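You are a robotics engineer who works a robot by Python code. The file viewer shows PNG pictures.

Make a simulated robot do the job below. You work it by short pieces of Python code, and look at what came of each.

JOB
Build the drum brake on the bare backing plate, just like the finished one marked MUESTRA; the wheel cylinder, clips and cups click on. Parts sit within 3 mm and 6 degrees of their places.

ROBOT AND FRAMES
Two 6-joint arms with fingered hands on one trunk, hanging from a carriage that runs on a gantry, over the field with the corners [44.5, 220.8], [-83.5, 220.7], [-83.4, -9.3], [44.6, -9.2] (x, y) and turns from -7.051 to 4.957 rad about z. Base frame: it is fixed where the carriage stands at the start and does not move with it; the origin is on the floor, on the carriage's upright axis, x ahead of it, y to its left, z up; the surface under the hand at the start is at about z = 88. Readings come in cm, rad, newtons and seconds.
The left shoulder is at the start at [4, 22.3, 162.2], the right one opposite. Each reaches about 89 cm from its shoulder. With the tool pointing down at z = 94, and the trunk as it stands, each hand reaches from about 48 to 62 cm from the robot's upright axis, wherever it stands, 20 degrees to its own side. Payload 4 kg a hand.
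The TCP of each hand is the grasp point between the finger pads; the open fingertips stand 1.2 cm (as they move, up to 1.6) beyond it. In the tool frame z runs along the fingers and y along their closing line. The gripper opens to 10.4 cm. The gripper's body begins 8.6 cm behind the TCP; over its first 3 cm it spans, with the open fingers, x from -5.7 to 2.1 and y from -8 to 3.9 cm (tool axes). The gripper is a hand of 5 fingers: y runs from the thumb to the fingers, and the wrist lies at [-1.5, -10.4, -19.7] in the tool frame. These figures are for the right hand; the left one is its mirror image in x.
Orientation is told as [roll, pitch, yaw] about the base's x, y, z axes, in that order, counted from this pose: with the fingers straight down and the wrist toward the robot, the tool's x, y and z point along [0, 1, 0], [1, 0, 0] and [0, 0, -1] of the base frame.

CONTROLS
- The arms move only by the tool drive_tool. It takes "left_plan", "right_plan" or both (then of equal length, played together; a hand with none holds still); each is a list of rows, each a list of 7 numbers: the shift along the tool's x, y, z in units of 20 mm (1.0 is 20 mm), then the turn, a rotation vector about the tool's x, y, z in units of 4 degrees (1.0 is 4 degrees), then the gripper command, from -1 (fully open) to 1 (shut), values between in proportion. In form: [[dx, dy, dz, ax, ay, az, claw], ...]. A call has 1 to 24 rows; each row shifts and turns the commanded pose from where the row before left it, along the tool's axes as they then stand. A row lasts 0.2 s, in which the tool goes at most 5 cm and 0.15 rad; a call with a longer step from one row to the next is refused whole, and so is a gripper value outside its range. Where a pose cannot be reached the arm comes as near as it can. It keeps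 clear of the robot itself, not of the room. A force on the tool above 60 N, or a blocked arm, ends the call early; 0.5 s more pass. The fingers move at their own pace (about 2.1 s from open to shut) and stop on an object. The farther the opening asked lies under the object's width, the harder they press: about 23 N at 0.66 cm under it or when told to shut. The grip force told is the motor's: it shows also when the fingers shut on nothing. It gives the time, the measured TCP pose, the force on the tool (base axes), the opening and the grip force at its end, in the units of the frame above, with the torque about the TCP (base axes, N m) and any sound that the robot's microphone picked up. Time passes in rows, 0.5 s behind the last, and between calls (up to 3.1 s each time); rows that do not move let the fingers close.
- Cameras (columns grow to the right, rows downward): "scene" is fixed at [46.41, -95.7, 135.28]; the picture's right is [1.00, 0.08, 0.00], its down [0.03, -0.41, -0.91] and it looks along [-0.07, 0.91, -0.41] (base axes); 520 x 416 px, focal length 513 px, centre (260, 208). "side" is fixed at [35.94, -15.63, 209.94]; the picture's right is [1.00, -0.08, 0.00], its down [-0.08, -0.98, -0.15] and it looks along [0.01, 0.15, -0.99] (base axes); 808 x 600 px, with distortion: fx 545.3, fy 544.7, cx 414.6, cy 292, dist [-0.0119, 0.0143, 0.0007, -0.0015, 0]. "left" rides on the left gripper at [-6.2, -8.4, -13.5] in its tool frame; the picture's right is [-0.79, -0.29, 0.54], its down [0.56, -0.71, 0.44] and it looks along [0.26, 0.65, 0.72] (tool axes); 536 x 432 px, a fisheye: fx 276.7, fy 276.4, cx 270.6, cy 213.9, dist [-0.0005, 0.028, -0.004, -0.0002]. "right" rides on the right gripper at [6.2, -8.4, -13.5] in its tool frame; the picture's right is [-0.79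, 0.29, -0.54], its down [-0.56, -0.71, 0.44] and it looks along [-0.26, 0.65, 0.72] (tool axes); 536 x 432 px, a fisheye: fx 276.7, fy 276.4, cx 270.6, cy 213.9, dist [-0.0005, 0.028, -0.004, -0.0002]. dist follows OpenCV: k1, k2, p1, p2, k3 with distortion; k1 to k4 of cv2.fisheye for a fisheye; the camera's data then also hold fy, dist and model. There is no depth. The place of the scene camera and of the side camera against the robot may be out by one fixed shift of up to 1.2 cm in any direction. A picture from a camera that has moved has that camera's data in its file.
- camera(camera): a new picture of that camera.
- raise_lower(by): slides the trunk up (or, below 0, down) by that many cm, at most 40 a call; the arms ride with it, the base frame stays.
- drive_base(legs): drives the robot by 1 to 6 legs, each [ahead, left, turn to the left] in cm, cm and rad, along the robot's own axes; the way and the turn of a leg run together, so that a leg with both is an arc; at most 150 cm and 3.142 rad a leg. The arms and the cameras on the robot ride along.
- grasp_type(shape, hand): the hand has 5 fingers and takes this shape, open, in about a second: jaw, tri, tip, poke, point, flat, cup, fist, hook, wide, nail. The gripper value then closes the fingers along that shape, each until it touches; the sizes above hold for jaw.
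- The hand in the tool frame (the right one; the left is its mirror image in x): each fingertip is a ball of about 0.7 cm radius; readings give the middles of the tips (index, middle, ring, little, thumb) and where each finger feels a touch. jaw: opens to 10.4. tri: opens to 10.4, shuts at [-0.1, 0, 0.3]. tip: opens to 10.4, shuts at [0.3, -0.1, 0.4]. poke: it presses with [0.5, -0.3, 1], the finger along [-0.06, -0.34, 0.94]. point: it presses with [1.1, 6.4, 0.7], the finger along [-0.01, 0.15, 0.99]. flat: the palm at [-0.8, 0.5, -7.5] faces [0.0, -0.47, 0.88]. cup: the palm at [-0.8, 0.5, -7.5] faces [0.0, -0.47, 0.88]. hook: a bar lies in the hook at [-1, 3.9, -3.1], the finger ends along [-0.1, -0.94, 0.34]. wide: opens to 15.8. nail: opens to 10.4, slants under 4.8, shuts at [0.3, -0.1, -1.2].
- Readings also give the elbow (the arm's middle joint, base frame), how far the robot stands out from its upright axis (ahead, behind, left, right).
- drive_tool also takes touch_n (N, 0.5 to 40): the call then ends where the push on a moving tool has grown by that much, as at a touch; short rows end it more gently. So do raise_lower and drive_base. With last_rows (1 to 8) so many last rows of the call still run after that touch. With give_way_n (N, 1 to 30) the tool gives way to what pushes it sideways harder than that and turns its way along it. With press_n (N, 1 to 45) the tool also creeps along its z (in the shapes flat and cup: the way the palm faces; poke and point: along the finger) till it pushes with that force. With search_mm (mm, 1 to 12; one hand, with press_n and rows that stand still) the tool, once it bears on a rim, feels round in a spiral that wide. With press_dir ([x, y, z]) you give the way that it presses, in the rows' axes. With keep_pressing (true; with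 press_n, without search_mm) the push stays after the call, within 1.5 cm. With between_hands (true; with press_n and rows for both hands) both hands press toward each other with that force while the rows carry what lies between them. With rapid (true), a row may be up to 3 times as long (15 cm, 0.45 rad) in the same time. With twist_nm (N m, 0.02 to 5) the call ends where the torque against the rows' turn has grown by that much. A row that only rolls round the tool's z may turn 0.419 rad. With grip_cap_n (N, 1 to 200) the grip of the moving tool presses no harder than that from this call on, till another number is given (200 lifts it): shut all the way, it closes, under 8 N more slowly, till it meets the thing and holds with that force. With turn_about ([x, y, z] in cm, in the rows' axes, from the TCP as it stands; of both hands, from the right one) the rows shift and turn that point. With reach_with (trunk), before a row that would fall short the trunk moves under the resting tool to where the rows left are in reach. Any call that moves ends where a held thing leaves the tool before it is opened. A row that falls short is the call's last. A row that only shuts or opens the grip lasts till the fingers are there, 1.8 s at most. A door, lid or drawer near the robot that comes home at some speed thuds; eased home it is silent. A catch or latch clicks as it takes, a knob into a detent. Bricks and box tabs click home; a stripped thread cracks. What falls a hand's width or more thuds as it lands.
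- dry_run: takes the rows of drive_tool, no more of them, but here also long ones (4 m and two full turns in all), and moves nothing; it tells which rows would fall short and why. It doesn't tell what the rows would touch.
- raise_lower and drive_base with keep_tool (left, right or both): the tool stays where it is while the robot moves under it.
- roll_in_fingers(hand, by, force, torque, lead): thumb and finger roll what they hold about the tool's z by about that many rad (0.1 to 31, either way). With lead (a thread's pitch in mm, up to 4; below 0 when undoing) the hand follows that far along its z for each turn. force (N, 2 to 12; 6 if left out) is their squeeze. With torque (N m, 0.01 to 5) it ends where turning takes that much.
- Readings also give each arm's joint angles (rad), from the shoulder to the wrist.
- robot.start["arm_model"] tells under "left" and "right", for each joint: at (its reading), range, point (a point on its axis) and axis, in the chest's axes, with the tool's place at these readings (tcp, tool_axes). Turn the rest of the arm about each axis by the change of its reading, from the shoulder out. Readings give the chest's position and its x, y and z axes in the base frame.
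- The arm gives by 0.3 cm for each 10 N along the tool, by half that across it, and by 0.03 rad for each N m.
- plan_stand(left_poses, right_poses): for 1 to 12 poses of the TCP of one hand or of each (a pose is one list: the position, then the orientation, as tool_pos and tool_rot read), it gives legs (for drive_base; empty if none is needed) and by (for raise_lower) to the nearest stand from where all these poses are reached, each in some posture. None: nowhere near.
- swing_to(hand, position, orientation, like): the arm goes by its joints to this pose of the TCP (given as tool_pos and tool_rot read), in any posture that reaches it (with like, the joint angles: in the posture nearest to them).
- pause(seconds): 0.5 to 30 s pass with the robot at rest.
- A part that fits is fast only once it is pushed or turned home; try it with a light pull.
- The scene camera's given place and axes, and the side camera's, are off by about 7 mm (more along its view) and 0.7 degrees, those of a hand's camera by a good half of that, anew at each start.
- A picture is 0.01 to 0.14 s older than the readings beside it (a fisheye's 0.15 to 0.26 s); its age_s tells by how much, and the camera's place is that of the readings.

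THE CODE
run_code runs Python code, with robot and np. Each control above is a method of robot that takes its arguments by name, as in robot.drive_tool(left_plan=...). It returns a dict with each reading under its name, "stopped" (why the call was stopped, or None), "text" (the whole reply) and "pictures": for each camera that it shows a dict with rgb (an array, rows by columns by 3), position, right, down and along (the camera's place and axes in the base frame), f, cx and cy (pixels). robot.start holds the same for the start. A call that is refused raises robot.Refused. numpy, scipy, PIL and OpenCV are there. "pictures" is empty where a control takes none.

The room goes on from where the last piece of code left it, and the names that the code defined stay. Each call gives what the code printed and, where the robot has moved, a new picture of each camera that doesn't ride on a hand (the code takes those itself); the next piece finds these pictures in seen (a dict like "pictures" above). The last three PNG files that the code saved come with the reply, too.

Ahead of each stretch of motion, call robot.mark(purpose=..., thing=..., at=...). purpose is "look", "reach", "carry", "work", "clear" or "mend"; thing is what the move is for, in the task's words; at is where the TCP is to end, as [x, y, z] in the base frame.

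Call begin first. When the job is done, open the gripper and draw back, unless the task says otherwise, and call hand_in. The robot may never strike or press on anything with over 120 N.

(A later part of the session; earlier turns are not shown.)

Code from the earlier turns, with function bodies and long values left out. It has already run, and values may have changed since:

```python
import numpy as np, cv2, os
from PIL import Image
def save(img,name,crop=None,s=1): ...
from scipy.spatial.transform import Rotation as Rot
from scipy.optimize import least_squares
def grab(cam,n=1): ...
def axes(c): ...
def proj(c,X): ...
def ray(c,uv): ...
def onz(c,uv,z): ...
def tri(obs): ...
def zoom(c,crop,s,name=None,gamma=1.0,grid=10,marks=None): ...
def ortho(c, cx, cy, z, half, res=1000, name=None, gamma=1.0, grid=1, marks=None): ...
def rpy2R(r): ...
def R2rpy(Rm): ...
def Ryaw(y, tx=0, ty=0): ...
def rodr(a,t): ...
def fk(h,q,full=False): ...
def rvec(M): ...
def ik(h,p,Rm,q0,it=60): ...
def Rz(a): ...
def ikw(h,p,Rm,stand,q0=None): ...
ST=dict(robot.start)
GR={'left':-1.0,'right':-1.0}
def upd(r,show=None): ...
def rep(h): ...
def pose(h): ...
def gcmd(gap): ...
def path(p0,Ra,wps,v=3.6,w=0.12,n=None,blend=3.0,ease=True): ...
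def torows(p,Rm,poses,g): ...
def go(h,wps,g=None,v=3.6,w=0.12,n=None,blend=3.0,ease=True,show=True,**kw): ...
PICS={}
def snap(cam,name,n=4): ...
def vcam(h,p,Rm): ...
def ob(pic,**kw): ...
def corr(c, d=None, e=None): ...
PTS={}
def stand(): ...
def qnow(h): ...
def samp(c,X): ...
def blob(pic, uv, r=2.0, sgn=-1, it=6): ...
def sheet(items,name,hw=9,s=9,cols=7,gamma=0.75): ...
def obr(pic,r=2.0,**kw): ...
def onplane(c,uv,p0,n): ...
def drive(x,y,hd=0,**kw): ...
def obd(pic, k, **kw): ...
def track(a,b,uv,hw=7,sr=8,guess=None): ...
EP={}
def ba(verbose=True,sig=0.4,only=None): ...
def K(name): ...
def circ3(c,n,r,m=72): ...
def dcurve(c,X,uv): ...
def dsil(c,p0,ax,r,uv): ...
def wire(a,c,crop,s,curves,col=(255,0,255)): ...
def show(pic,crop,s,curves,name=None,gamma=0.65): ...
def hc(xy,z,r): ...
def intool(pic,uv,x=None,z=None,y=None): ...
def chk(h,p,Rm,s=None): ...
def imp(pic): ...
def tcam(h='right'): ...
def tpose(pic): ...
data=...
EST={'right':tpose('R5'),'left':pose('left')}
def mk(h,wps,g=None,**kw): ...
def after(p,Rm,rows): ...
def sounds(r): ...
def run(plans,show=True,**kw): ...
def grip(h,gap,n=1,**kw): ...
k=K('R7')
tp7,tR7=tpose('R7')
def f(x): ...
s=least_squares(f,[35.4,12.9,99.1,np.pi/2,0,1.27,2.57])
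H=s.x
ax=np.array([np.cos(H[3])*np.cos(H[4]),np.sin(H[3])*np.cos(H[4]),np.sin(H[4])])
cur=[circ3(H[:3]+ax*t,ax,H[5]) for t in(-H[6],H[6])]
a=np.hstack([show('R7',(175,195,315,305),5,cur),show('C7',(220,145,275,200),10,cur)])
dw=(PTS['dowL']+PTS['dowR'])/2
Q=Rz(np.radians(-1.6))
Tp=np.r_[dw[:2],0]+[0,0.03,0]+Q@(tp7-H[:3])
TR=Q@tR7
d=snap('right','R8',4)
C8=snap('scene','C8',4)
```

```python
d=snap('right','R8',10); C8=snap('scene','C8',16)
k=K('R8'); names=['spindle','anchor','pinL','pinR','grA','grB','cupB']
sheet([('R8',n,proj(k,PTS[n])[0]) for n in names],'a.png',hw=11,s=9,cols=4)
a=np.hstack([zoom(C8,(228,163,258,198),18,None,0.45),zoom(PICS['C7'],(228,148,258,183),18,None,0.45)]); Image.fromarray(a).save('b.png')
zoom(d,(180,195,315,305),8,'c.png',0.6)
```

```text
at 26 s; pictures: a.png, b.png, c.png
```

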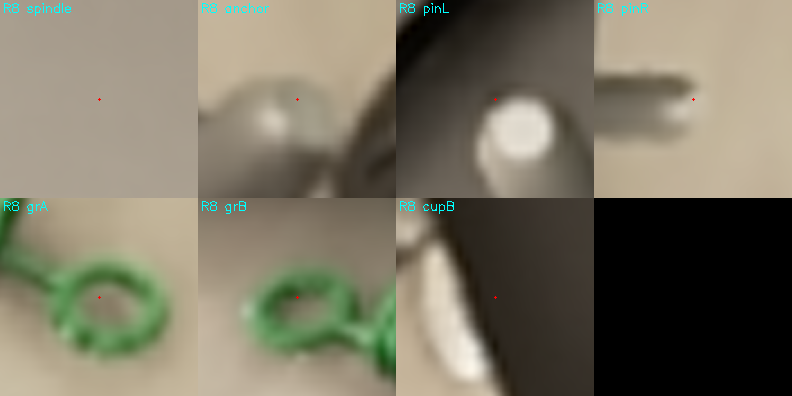

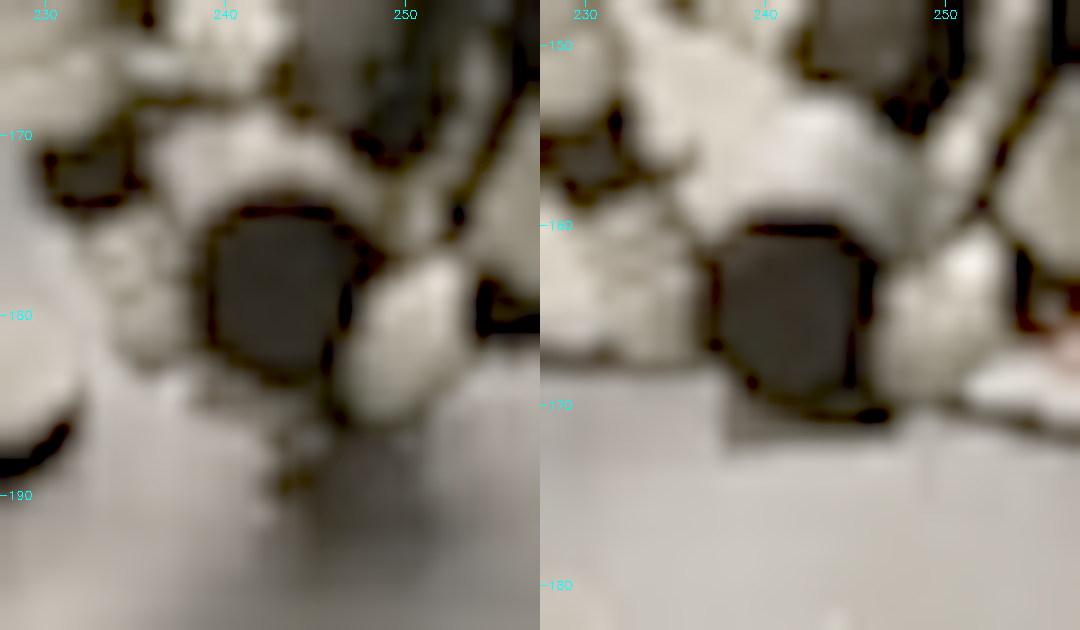

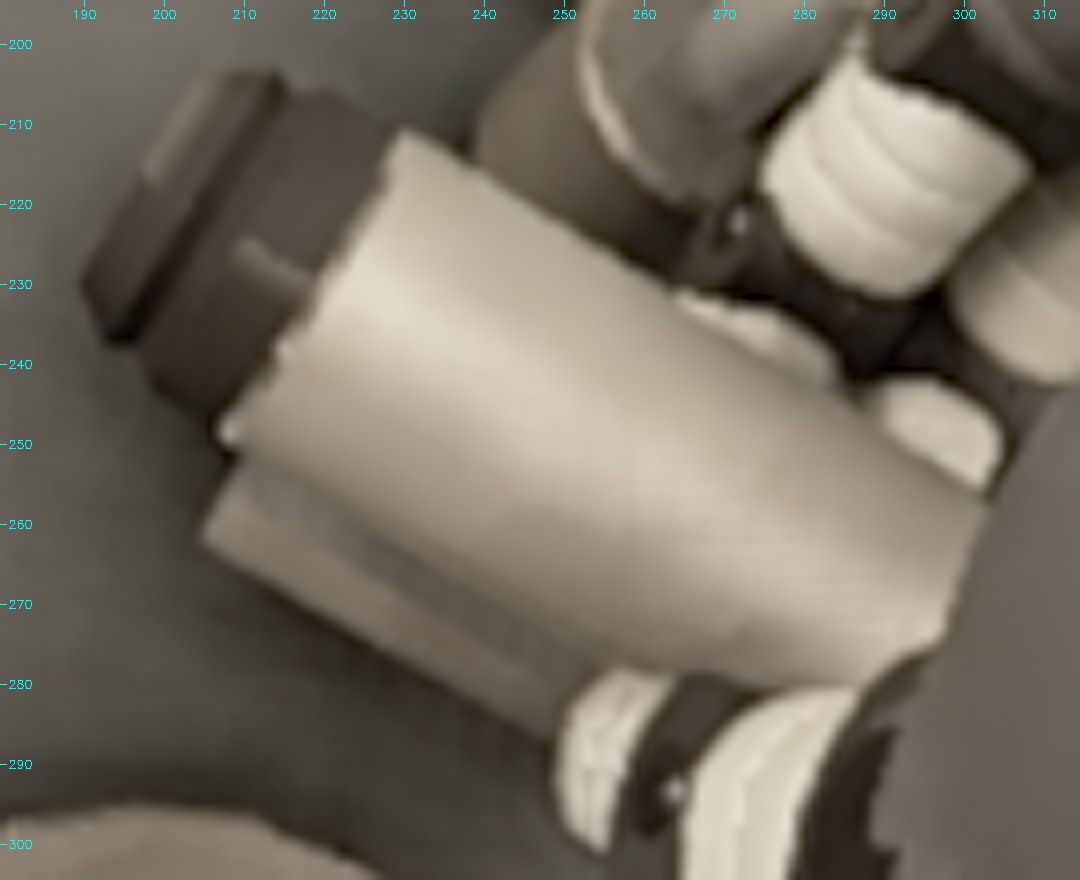

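```python
obd('R8',k,anchor=(7,8),pinL=(27,29),pinR=(0,8),grA=(11,13),grB=(5,13))
zoom(PICS['R8'],(170,290,280,390),8,'b.png',0.6)
ba(False); print(EP['R8'].round(3))
def frame(yaw,pit,roll): return Rot.from_euler('ZYX',[yaw,-pit,roll]).as_matrix()  # x along the axis, z up
def seg(a,b,m=12): return np.linspace(a,b,m)
def cylcur(c0,F,g):
    r,L,w,l,hb=g; P=lambda *v:c0+F@np.array(v)
    return [circ3(P(L,0,0),F[:,0],r),circ3(P(-L,0,0),F[:,0],r),np.array([P(l,w,-hb),P(-l,w,-hb),P(-l,-w,-hb),P(l,-w,-hb),P(l,w,-hb)])]
def cres(k,c0,F,g,sil=None,ep=None,em=None,corner=None,edge=None):
    r,L,w,l,hb=g; P=lambda *v:c0+F@np.array(v); o=[]
    if sil: o+=list(dsil(k,c0,F[:,0],r,sil))
    if ep: o+=list(dcurve(k,circ3(P(L,0,0),F[:,0],r),ep))
    if em: o+=list(dcurve(k,circ3(P(-L,0,0),F[:,0],r),em))
    if corner: o+=list(proj(k,P(l,w,-hb))[0]-corner)
    if edge: o+=list(dcurve(k,seg(P(l,w,-hb),P(-l,w,-hb)),edge))
    return o
def f(x):
    g=x[:5]; o=[]; c5=x[5:8]; F5=frame(x[8],0,0); c7=x[9:12]; F7=frame(*x[12:15]); c8=x[15:18]; F8=frame(*x[18:21])
    for p,sil,e1,e2 in data: o+=cres(K(p),c5,F5,g,sil,e2,e1)
    o+=cres(K('R5'),c5,F5,g,corner=(192,277.5),edge=[(215,290.5),(240,304)])+[(c5[2]-g[4]-87.95)/.1]
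    o+=list(proj(K('C5'),c5+F5@[-g[3],g[2],-g[4]])[0]-[256.3,238.7])
    o+=cres(K('R7'),c7,F7,g,[(225,216.5),(243,226.5),(262,238.5),(280,249),(298,261),(206,257),(225,268.5),(247,281.5)],[(224.5,218),(219,228),(213,238.5),(205,252)],[(298.5,263),(297.5,270),(295,276)],(202.5,263),[(222,273.3),(248,286)])
    o+=list(proj(K('C7'),c7-F7[:,0]*3.3)[0]-[241.6,165])+list(proj(K('C7'),c7+F7@[-g[3],g[2],-g[4]])[0]-[237.8,172.7])+list(proj(K('C7'),c7+F7@[-g[3],-g[2],-g[4]])[0]-[247.5,172.3])
    o+=cres(K('R8'),c8,F8,g,[(231,210.7),(250,222),(270,234),(285,243.5),(302,256),(209,251),(230,263.5),(252,277)],[(228.5,213),(223,224),(216.5,236),(208,248)],[(302.5,260)],(204.7,262.5),[(225,274.5),(247,286)])
    o+=list(proj(K('C8'),c8-F8[:,0]*3.3)[0]-[243.4,178.5])+list(proj(K('C8'),c8+F8@[-g[3],g[2],-g[4]])[0]-[238,185])
    o+=[x[13]/.03,x[19]/.05]
    return np.array(o)
x0=np.r_[1.28,2.58,1.05,2.2,1.9,38.5,-1,89.9,np.radians(139.7),35.3,13,99.2,1.6,0,0,35.5,13,95.8,1.57,0,0]
s=least_squares(f,x0,loss='soft_l1'); x=s.x; gC=x[:5]
print('geom',gC.round(2),'table',x[5:8].round(2),'R7',x[9:12].round(2),np.degrees(x[12:15]).round(1),'R8',x[15:18].round(2),np.degrees(x[18:21]).round(1)); print(np.abs(s.fun).round(1))
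c8=x[15:18]; F8=frame(*x[18:21]); print('foot centre',(c8+F8@[0,0,-gC[4]]).round(2),'dowels',(PTS['dowL']+PTS['dowR'])/2,'tool',tpose('R8')[0])
cur=cylcur(c8,F8,gC); a=np.hstack([show('R8',(180,195,315,305),5,cur),show('C8',(218,150,273,205),10,cur)]); Image.fromarray(a).save('a.png')
```

```text
[-0.022 -0.068 -0.049 -0.    -0.001  0.   ]
geom [1.31 2.59 1.03 2.12 2.01] table [38.51 -0.95 89.92] R7 [35.32 12.96 99.15] [91.4 -1.9 -5.1] R8 [35.79 12.95 96.02] [89.9 -1.   9.9]
[0.6 0.  0.2 0.9 0.3 0.1 0.5 0.4 0.3 0.3 0.2 0.7 0.2 0.7 0.5 0.  0.9 0.1
 0.1 1.  1.4 0.5 0.2 1.2 0.2 0.4 0.2 0.5 0.2 1.1 0.4 0.4 0.1 0.6 0.6 1.6
 0.1 0.1 1.7 0.9 0.3 0.4 0.4 0.8 0.  0.1 0.3 0.4 0.5 0.6 0.3 0.6 0.2 0.4
 0.8 0.4 0.2 1.1 0.3 0.7 0.7 0.2 0.7 0.3 0.1 0.1 0.7 0.1 1.1 0.3 0.1 0.2
 0.3 0.2 0.6 0.  0.5 1.  0.8 1.  0.2 0.1 1.1 0.2 0.5 0.1 0.5 0.4 0.5 0.1
 0.3 0.1 0.1 0.3 0.1 0.4 1.1 0.4]
foot centre [35.45 12.92 94.04] dowels [35.40872596 12.87487288 93.45733443] tool [35.5665458  11.24945757 95.56557479]
at 26 s; pictures: b.png, a.png
```

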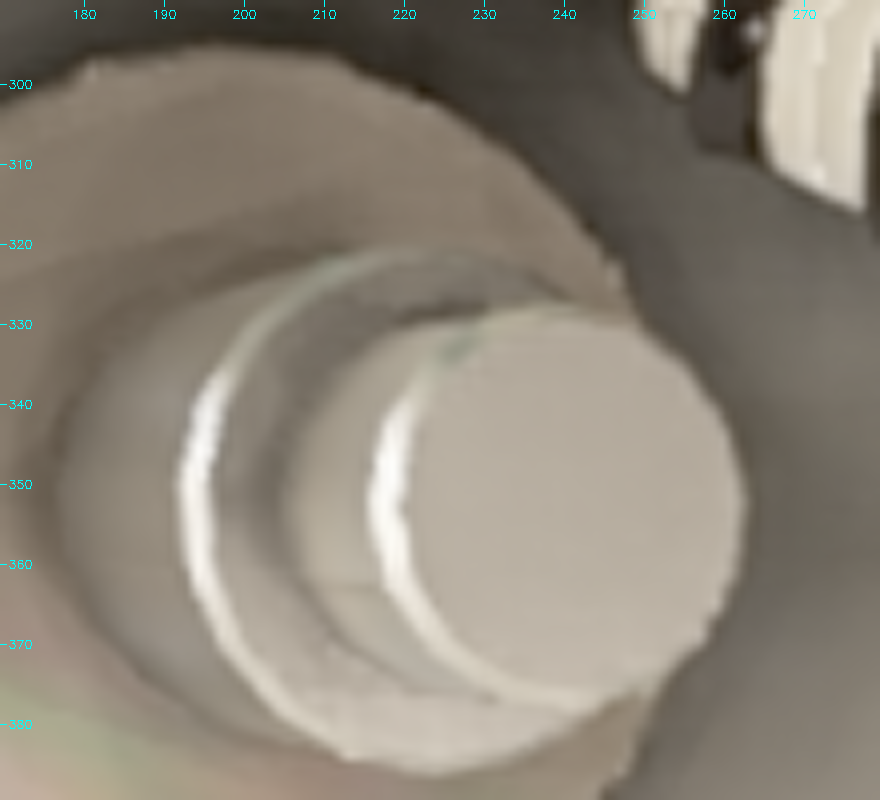

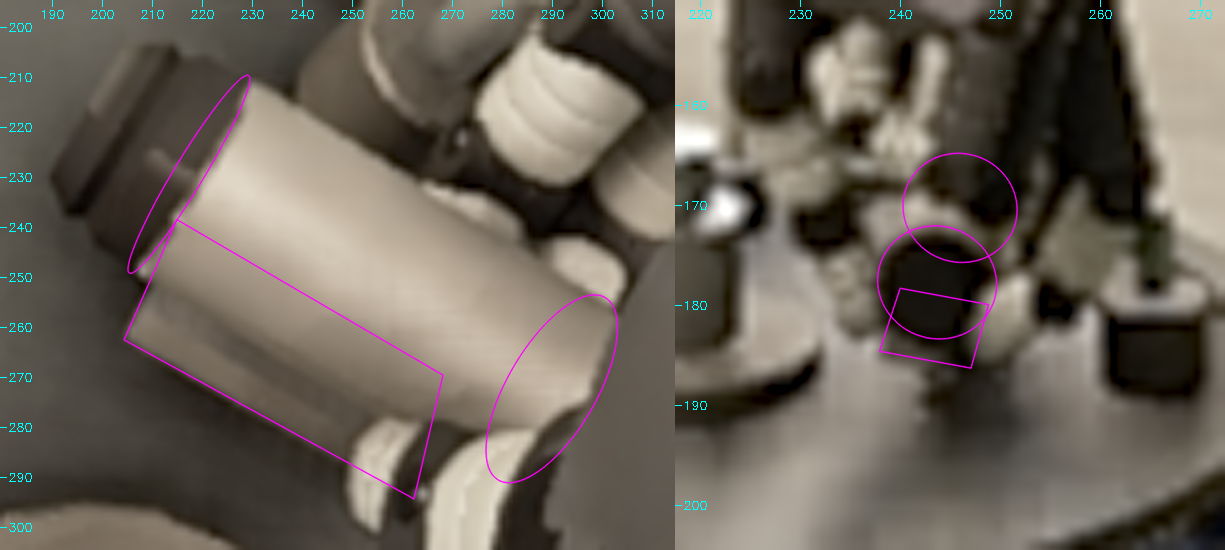

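```python
tp,tR=tpose('R8'); EST['right']=(tp,tR)
ft=c8+F8@[0,0,-gC[4]]; dw=(PTS['dowL']+PTS['dowR'])/2
Q=rodr([0,1,0],np.radians(-6)); print('body moves',(Q@(c8-ft)-(c8-ft)).round(2))
Tp=np.r_[dw[:2],ft[2]-0.3]+Q@(tp-ft); TR=Q@tR
robot.mark(purpose='carry',thing='wheel cylinder',at=[round(Tp[0],1),round(Tp[1],1),94.3])
rows=mk('right',[(Tp,TR)],n=3,ease=False); rows+=torows(Tp,TR,[(Tp-[0,0,0.1*i],TR) for i in range(1,12)],GR['right'])
r=run({'right':rows},touch_n=4)
d=snap('right','R9',6); C9=snap('scene','C9',10)
a=np.hstack([zoom(d,(180,195,315,305),5,None,0.6),zoom(C9,(218,150,273,205),10,None,0.5)]); Image.fromarray(a).save('a.png'); print(imp('R9')[0],Tp)
```

```text
body moves [-0.21  0.    0.03]
STOPPED: stopped in row 13 (right hand): the force on the tool changed by as much as was asked; the commanded pose now lies on the row's line, as far along as the tool got
  > right_touch: [[0.65, 1.12, 0.05], [-0.87, 0.96, 0.19], -, -, [-0.01, -1.1, 0.01]]
  > right joints allow a turn about the tool's z of: [0.175, -3.142]
  > stopped in row 13 (right hand): the force on the tool changed by as much as was asked; the commanded pose now lies on the row's line, as far along as the tool got
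right t 28.8 pos [35.32, 11.15, 94.6] rpy [ 0.8 -6.  -1.3] F [-0.3, 2.4, 0.3] gap 1.62 grip 21.5 q [-0.2  -0.14  0.    1.57 -0.15 -0.61  0.03]
   read - aim [-0.05 -0.06  0.43  0.51 -0.2   0.14] T [0.06, 0.05, 0.01]
[35.17615599 11.0350437  94.47768037] [35.36537258 11.20874497 95.26942374]
at 29 s; pictures: scene, side, a.png
```

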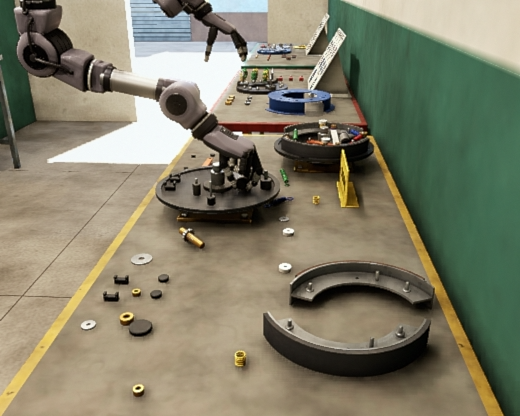

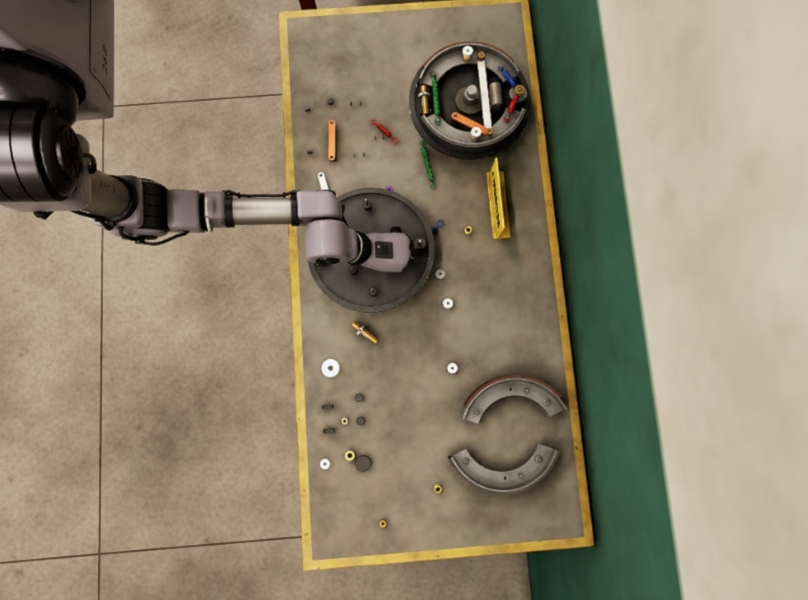

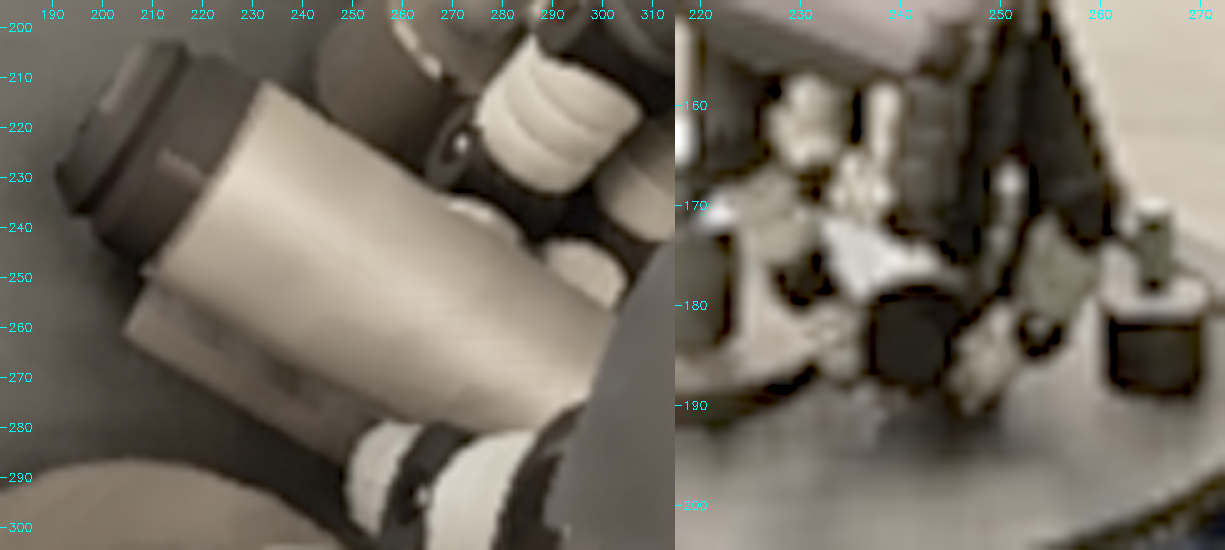

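```python
robot.mark(purpose='work',thing='wheel cylinder',at=[35.3,11.2,94.2])
p,Rm=EST['right']
r=go('right',[(p+[0,0,-0.75],Rm)],n=6,ease=False,touch_n=22)
d=snap('right','R10',6); C10=snap('scene','C10',10)
a=np.hstack([zoom(d,(180,195,315,305),5,None,0.6),zoom(C10,(218,150,273,205),10,None,0.5)]); Image.fromarray(a).save('a.png'); print(imp('R10')[0])
```

```text
> right_touch: [[0.7, 1.16, 0.26], [-1.02, 1.01, 0.16], -, -, [0.09, -1.1, 0.29]]
  > right joints allow a turn about the tool's z of: [0.349, -3.142]
  > heard: snap
right t 30.3 pos [35.37, 11.2, 94.42] rpy [ 0.3 -5.7 -1.7] F [-5.2, 3.8, 13.6] gap 1.62 grip 22.0 q [-0.2  -0.14  0.    1.55 -0.17 -0.61  0.05]
   read - aim [ 0.05  0.05  0.57 -0.45  0.24 -0.45] T [0.06, 0.26, 0.05]
[35.36064644 11.04942358 94.36837968]
at 30 s; pictures: scene, side, a.png
```

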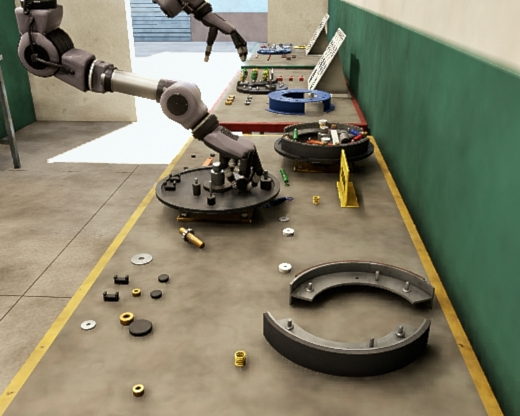

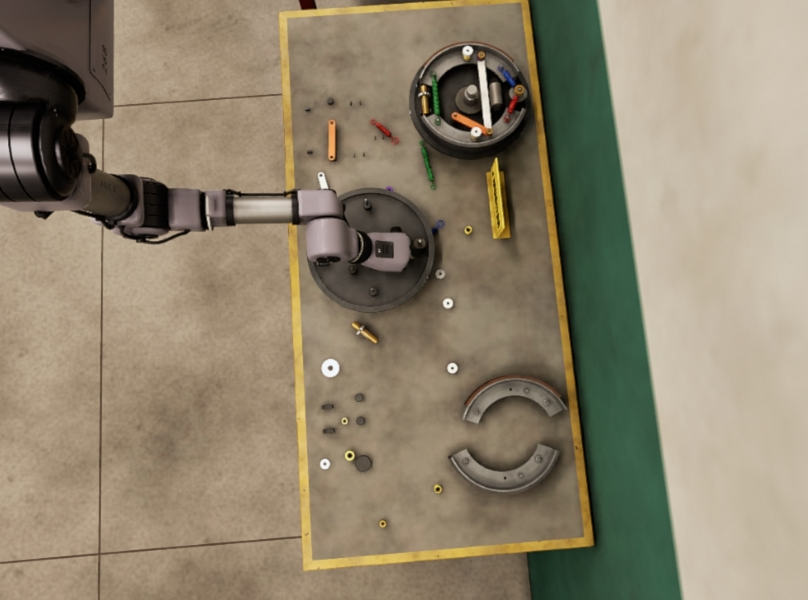

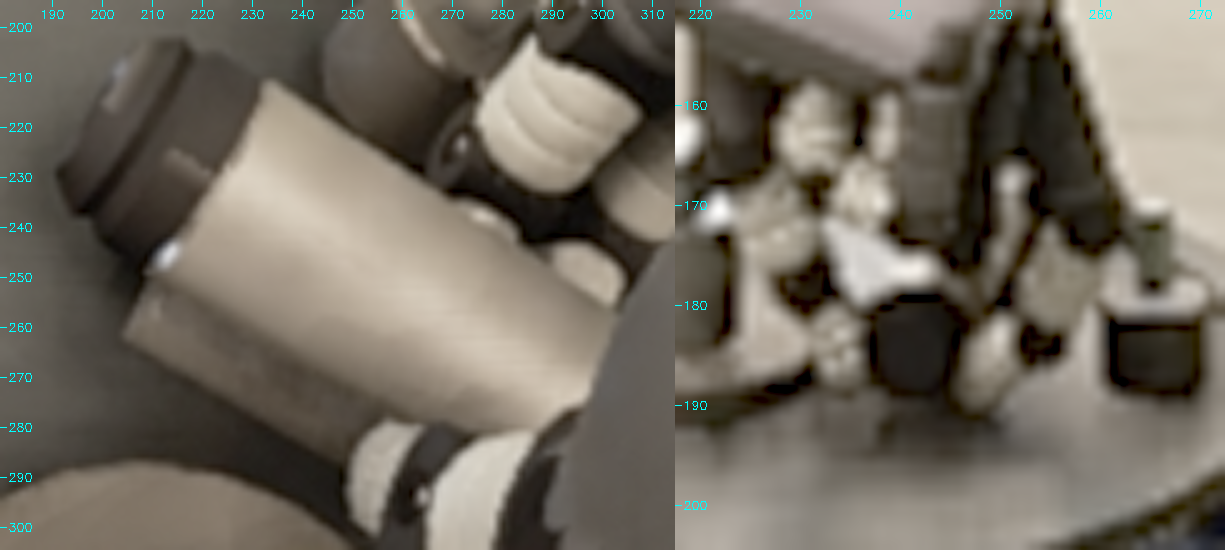

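```python
p,Rm=EST['right']
r=go('right',[(p+[0,0,0.95],Rm)],n=3,ease=False)
if ST['right_wrist_force'][2]<-3.5:
    robot.mark(purpose='clear',thing='wheel cylinder',at=[35.4,11.0,100.5])
    p,Rm=EST['right']; p1=np.array([35.4,11.1,94.7])
    rows=mk('right',[(p1,Ryaw(-1,-2))],n=3,ease=False,g=gcmd(3.3))
    rows+=torows(p1,Ryaw(-1,-2),path(p1,Ryaw(-1,-2),[((35.5,10.8,101),Ryaw(0))],v=2.2),gcmd(3.3))
    run({'right':rows})
    d=snap('right','R11',6); C11=snap('scene','C11',8)
    cur=cylcur(np.r_[dw[:2],92.85+2.0],frame(np.radians(89.6),0,0),gC)
    a=np.hstack([show('R11',(150,195,285,305),5,cur),show('C11',(218,150,273,205),10,cur)]); Image.fromarray(a).save('a.png')
```

```text
> right_touch: [[0.69, 1.14, 0.08], [-1.0, 1.14, 0.27], -, -, [0.0, -1.07, 0.13]]
  > right joints allow a turn about the tool's z of: [0.175, -2.967]
right t 31.4 pos [35.31, 11.31, 94.51] rpy [ 0.5 -5.7 -1.6] F [3.8, 1.2, -9.1] gap 1.51 grip 19.6 q [-0.2  -0.14  0.    1.56 -0.16 -0.62  0.04]
   read - aim [-0.01  0.16 -0.29 -0.28  0.29 -0.32] T [0.05, 0.12, 0.05]
  > right joints allow a turn about the tool's z of: [0.0, -2.094]
right t 34.2 pos [35.54, 10.88, 101.06] rpy [-0.5  0.1 -0.1] F [-0.3, 0.4, -0.1] gap 3.5 grip 0.0 q [-0.17 -0.16  0.    1.79 -0.14 -0.98 -0.04]
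   read - aim [ 0.04  0.08  0.06 -0.46  0.11 -0.06] T [-0.01, 0.03, -0.02]
at 34 s; pictures: scene, side, a.png
```

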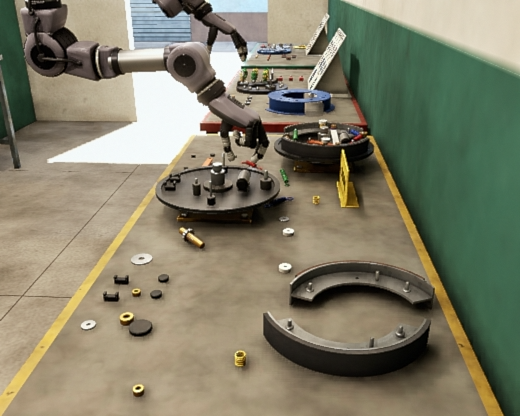

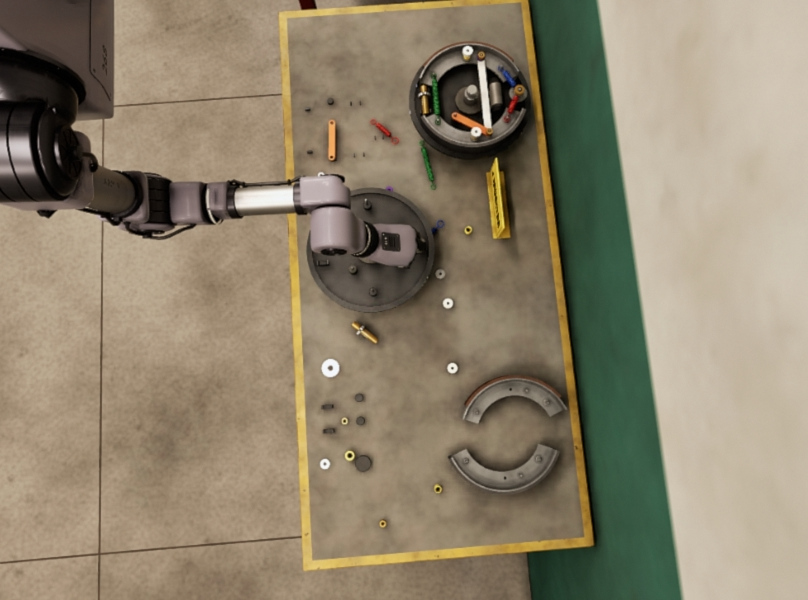

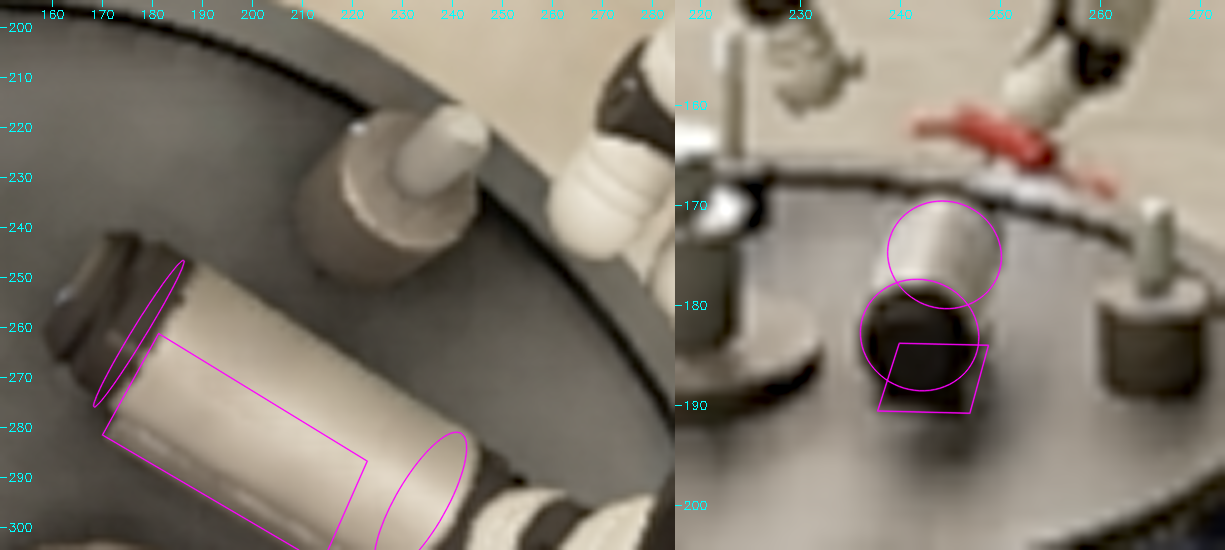

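```python
a=np.hstack([zoom(PICS['R5'],(5,320,135,420),4.5,None,0.7),zoom(PICS['R4'],(42,295,122,370),6,None,0.7)]); Image.fromarray(a).save('a.png')
a=np.hstack([zoom(PICS['L1'],(380,315,500,415),4.8,None,0.6),zoom(PICS['L2'],(335,220,435,300),6,None,0.6)]); Image.fromarray(a).save('b.png')
a=np.hstack([ortho(K('S2'),43.3,46.2,94.9,7,560,None,0.5),ortho(K('L1'),43.3,46.2,94.9,7,560,None,0.5)]); b=np.hstack([ortho(K('S2'),18.2,12.9,94.3,7,560,None,0.4),ortho(K('L2'),43.3,46.2,94.9,7,560,None,0.5)]); Image.fromarray(np.vstack([a,b])).save('c.png')
```

```text
at 34 s; pictures: a.png, b.png, c.png
```

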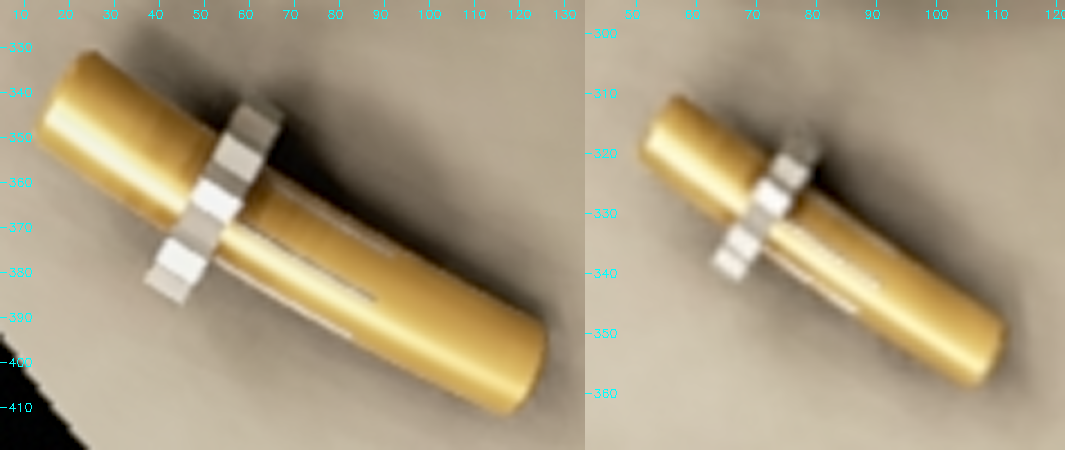

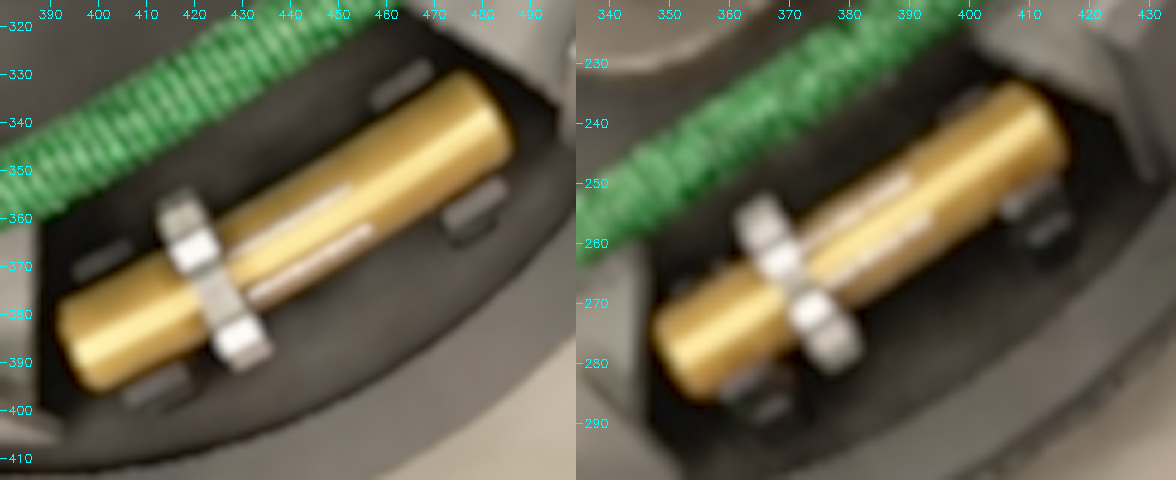

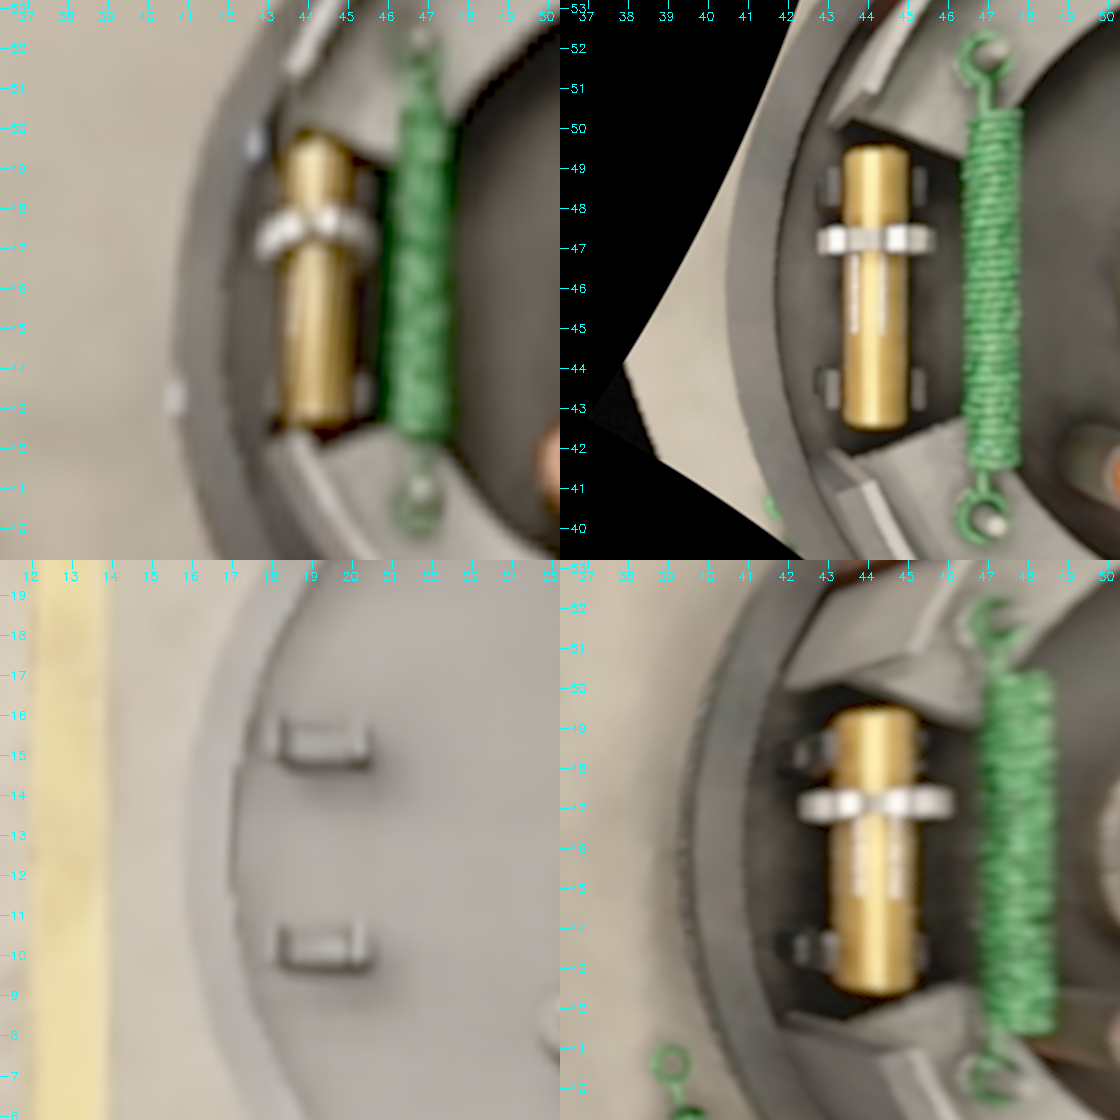

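```python
def rodfit(data,x0,pri=None):
    def f(x):
        c0=x[:3]; F=frame(x[3],x[4],0); o=[]
        for p,sil,ep,em in data: o+=cres(K(p),c0,F,(x[5],x[6],0,0,0),sil,ep,em)
        return np.array(o+([] if pri is None else pri(x)))
    s=least_squares(f,x0,loss='soft_l1'); print(s.x[:3].round(2),np.degrees(s.x[3:5]).round(1),s.x[5:].round(2),'max res',np.abs(s.fun).max().round(1)); return s.x
dA=[('R5',[(26,331),(50,347),(100,376),(124,389),(13.5,349),(40,369),(90,398),(116,411.5)],[(24,331),(17.5,339),(13,347.5)],[(126.3,393),(124.5,403),(119,411)]),
('R4',[(58,310.3),(69,318.5),(98,338),(110,346.5),(51,320.5),(63,330),(92,350.3),(105,358.8)],[(56.5,310.3),(53,314.5),(50.5,319)],[(111.5,349),(110,354.5),(107.5,358)]),
('R2',[(97.5,80.5),(110,94),(124.5,107),(91.3,86.5),(105,101),(118.5,112.7)],[(95.5,80),(92,83.5)],[(124.8,109),(121,113)]),
('C0',[(183.5,226.7),(194,235),(203.5,242),(178.5,231.5),(190,240.5),(199,247)],[(181.5,226.3),(178.6,229)],[(204,244),(201.5,247.5)])]
AD=rodfit(dA,[26.7,-5.4,89.2,np.radians(138),0.1,0.77,3.5],lambda x:[(x[2]-np.sin(x[4])*x[6]-x[5]-87.95)/.1])
dS=[('L1',[(393,376.5),(410,368.5),(440,351),(474,329.5),(400,396),(417,388),(450,369),(485,348.5)],[(391.8,380),(393.5,388),(398,395)],[(479,330.5),(484,337),(486.3,345)]),
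('L2',[(349,271),(362,263),(385,248),(406,233.5),(356,286),(368,279),(392,265.5),(415.5,248)],[(347.8,274),(350,281),(354,286)],[(410,233.3),(414.5,238),(416.5,245)]),
('S2',[(419.7,88),(421.2,108),(426.8,87),(428.7,107)],[(423.3,83.5)],[(425.3,114.5)])]
AS=rodfit(dS,[44.2,46.1,94.8,np.pi/2,0,0.77,3.5],lambda x:[x[4]/.01,(x[5]-AD[5])/.02,(x[6]-AD[6])/.03])
def rodcur(x):
    F=frame(x[3],x[4],0); return [circ3(x[:3]+F[:,0]*t,F[:,0],r) for t,r in((x[6],x[5]),(-x[6],x[5]),(.87,1.4),(1.52,1.4))]
a=np.hstack([show('R5',(5,320,135,420),4,rodcur(AD)),show('C0',(170,215,210,255),10,rodcur(AD))]); b=np.hstack([show('L1',(375,310,505,410),4,rodcur(AS)),show('S2',(405,80,445,120),10,rodcur(AS))]); Image.fromarray(np.vstack([a,b])).save('a.png')
print({n:(PTS[a]-PTS[b]).round(2) for n,a,b in[('sp','s_spindle','spindle'),('anc','s_anchor','anchor'),('L','s_cupL','pinL'),('R','s_cupR','pinR'),('post','s_post','post')]})
```

```text
[26.92 -5.15 89.05] [138.5   8.6] [0.68 3.46] max res 3.2
[44.22 45.97 94.78] [89.7  0.1] [0.75 3.46] max res 3.6
{'sp': array([25.1 , 33.13, -0.09]), 'anc': array([24.98, 33.07, -0.08]), 'L': array([24.99, 33.03,  0.  ]), 'R': array([ 2.503e+01,  3.312e+01, -1.000e-02]), 'post': array([25.02, 33.18, -0.29])}
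at 34 s; pictures: a.png
```

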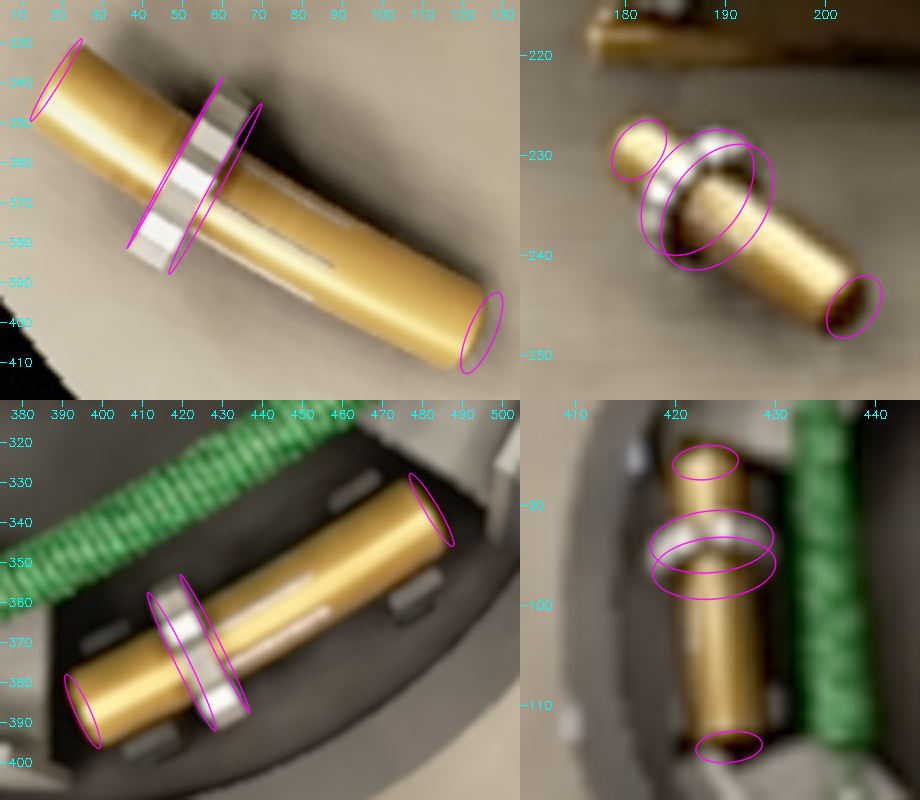

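```python
def Rt(yaw,tx=0,up=0):
    # tool x raised by 'up' degrees, then a lean about tool x (negative: fingers point forward)
    Rm=Ryaw(yaw); return rodr(Rm[:,1],np.radians(up))@Rm@rodr([1,0,0],np.radians(tx))
print(Rt(48.5,-15,8.5).round(2))
ua=frame(np.radians(138.5),np.radians(8.5),0)[:,0]; ca=np.array([26.86,-5.10,89.08])
RA=Rt(48.5,-15,8.5); GA=ca-0.4*ua-RA@np.array([0.3,-0.1,0.3])
print(GA,chk('right',GA,RA),chk('right',(19.2,12.2,95.1),Rt(0,-15)),chk('right',(19.2,12.2,99),Rt(0,-15)))
for s in[(-7,33,156,0),(-12,36,156,0),(-15,38,156,0),(-18,38,156,0)]: print(s,chk('right',GA,RA,s),chk('right',(19.2,12.2,95.1),Rt(0,-15),s),chk('right',(19.2,12.2,101),Rt(0,-15),s))
```

```text
[[-0.74  0.67  0.06]
 [ 0.66  0.7   0.29]
 [ 0.15  0.26 -0.96]]
[27.42600931 -5.57546502 89.28872582] (True, np.float64(0.93), [-0.01, 0.55, 0.97, 1.7, -1.07, -1.66]) (True, np.float64(0.2), [-0.69, -0.2, 1.82, 0.02, -0.23, -0.22]) (True, np.float64(0.16), [-0.74, -0.24, 1.99, 0.05, -0.34, -0.28])
(-7, 33, 156, 0) (True, np.float64(0.94), [-0.02, 0.55, 1.01, 1.69, -1.07, -1.64]) (True, np.float64(0.19), [-0.69, -0.21, 1.84, 0.02, -0.24, -0.23]) (True, np.float64(0.13), [-0.76, -0.27, 2.08, 0.06, -0.42, -0.33])
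(-12, 36, 156, 0) (False, np.float64(0.34), [0.41, 0.53, 0.38, 1.62, -1.21, -1.91]) (True, np.float64(0.3), [-0.56, -0.1, 1.78, -0.04, -0.31, -0.07]) (True, np.float64(0.27), [-0.62, -0.13, 2.01, -0.01, -0.48, -0.12])
(-15, 38, 156, 0) (False, np.float64(0.05), [0.61, 0.51, 0.09, 1.57, -1.27, -2.03]) (True, np.float64(0.36), [-0.48, -0.04, 1.73, -0.02, -0.34, -0.02]) (True, np.float64(0.35), [-0.54, -0.05, 1.97, -0.01, -0.52, -0.04])
(-18, 38, 156, 0) (False, np.float64(0.0), [0.68, 0.49, 0.03, 1.53, -1.27, -2.02]) (True, np.float64(0.36), [-0.4, -0.04, 1.69, -0.03, -0.37, -0.01]) (True, np.float64(0.35), [-0.45, -0.05, 1.92, -0.02, -0.56, -0.03])
at 34 s; pictures: none, as the robot has not moved
```

```python
def shape(h,s):
    upd(robot.grasp_type(shape=s,hand=h)); GR[h]=-1.0
robot.mark(purpose='reach',thing='adjuster',at=GA.round(1).tolist())
shape('right','tip'); print(ST['right_fingertips'])
pre=GA-RA[:,2]*2.4
go('right',[((30.5,-2,102),Rt(30,-6,3)),(GA-RA[:,2]*7.5,RA),(pre,RA)],g=gcmd(2.4),v=2.6)
print(ST['right_fingertips'])
d=snap('right','R12',6); C12=snap('scene','C12',6)
AD2=np.r_[ca,np.radians([138.5,8.5]),0.72,3.38]
k=K('R12'); names=['spindle','anchor','pinL','pinR','post','washA','cupA','cupB','bigW']
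sheet([('R12',n,proj(k,PTS[n])[0]) for n in names],'a.png',hw=11,s=9,cols=5)
show('R12',(120,150,360,370),4.5,rodcur(AD2),'b.png'); show('C12',(150,170,240,260),10,rodcur(AD2),'c.png')
```

```text
[[1.03, 5.7, 0.24], [-1.02, -0.37, -4.55], [-2.63, -0.69, -5.59], [-4.16, -0.92, -6.19], [-0.03, -5.91, 0.24]]
  > right joints allow a turn about the tool's z of: [4.189, -1.047]
right t 37.9 pos [27.4, -6.27, 91.81] rpy [  8.5 -14.5  46.2] F [-1.0, 0.0, 0.2] gap 2.29 grip 0.1 q [-0.09  0.6   0.    1.14  1.7  -1.04 -1.55]
   read - aim [ 0.13 -0.    0.23 -0.45  0.01 -0.13] T [0.0, 0.0, 0.0]
[[0.64, 1.82, 0.4], [-1.04, -0.46, -4.73], [-2.58, -0.69, -5.49], [-4.14, -0.98, -6.11], [0.18, -2.06, 0.24]]
at 38 s; pictures: scene, side, a.png, b.png, c.png
```

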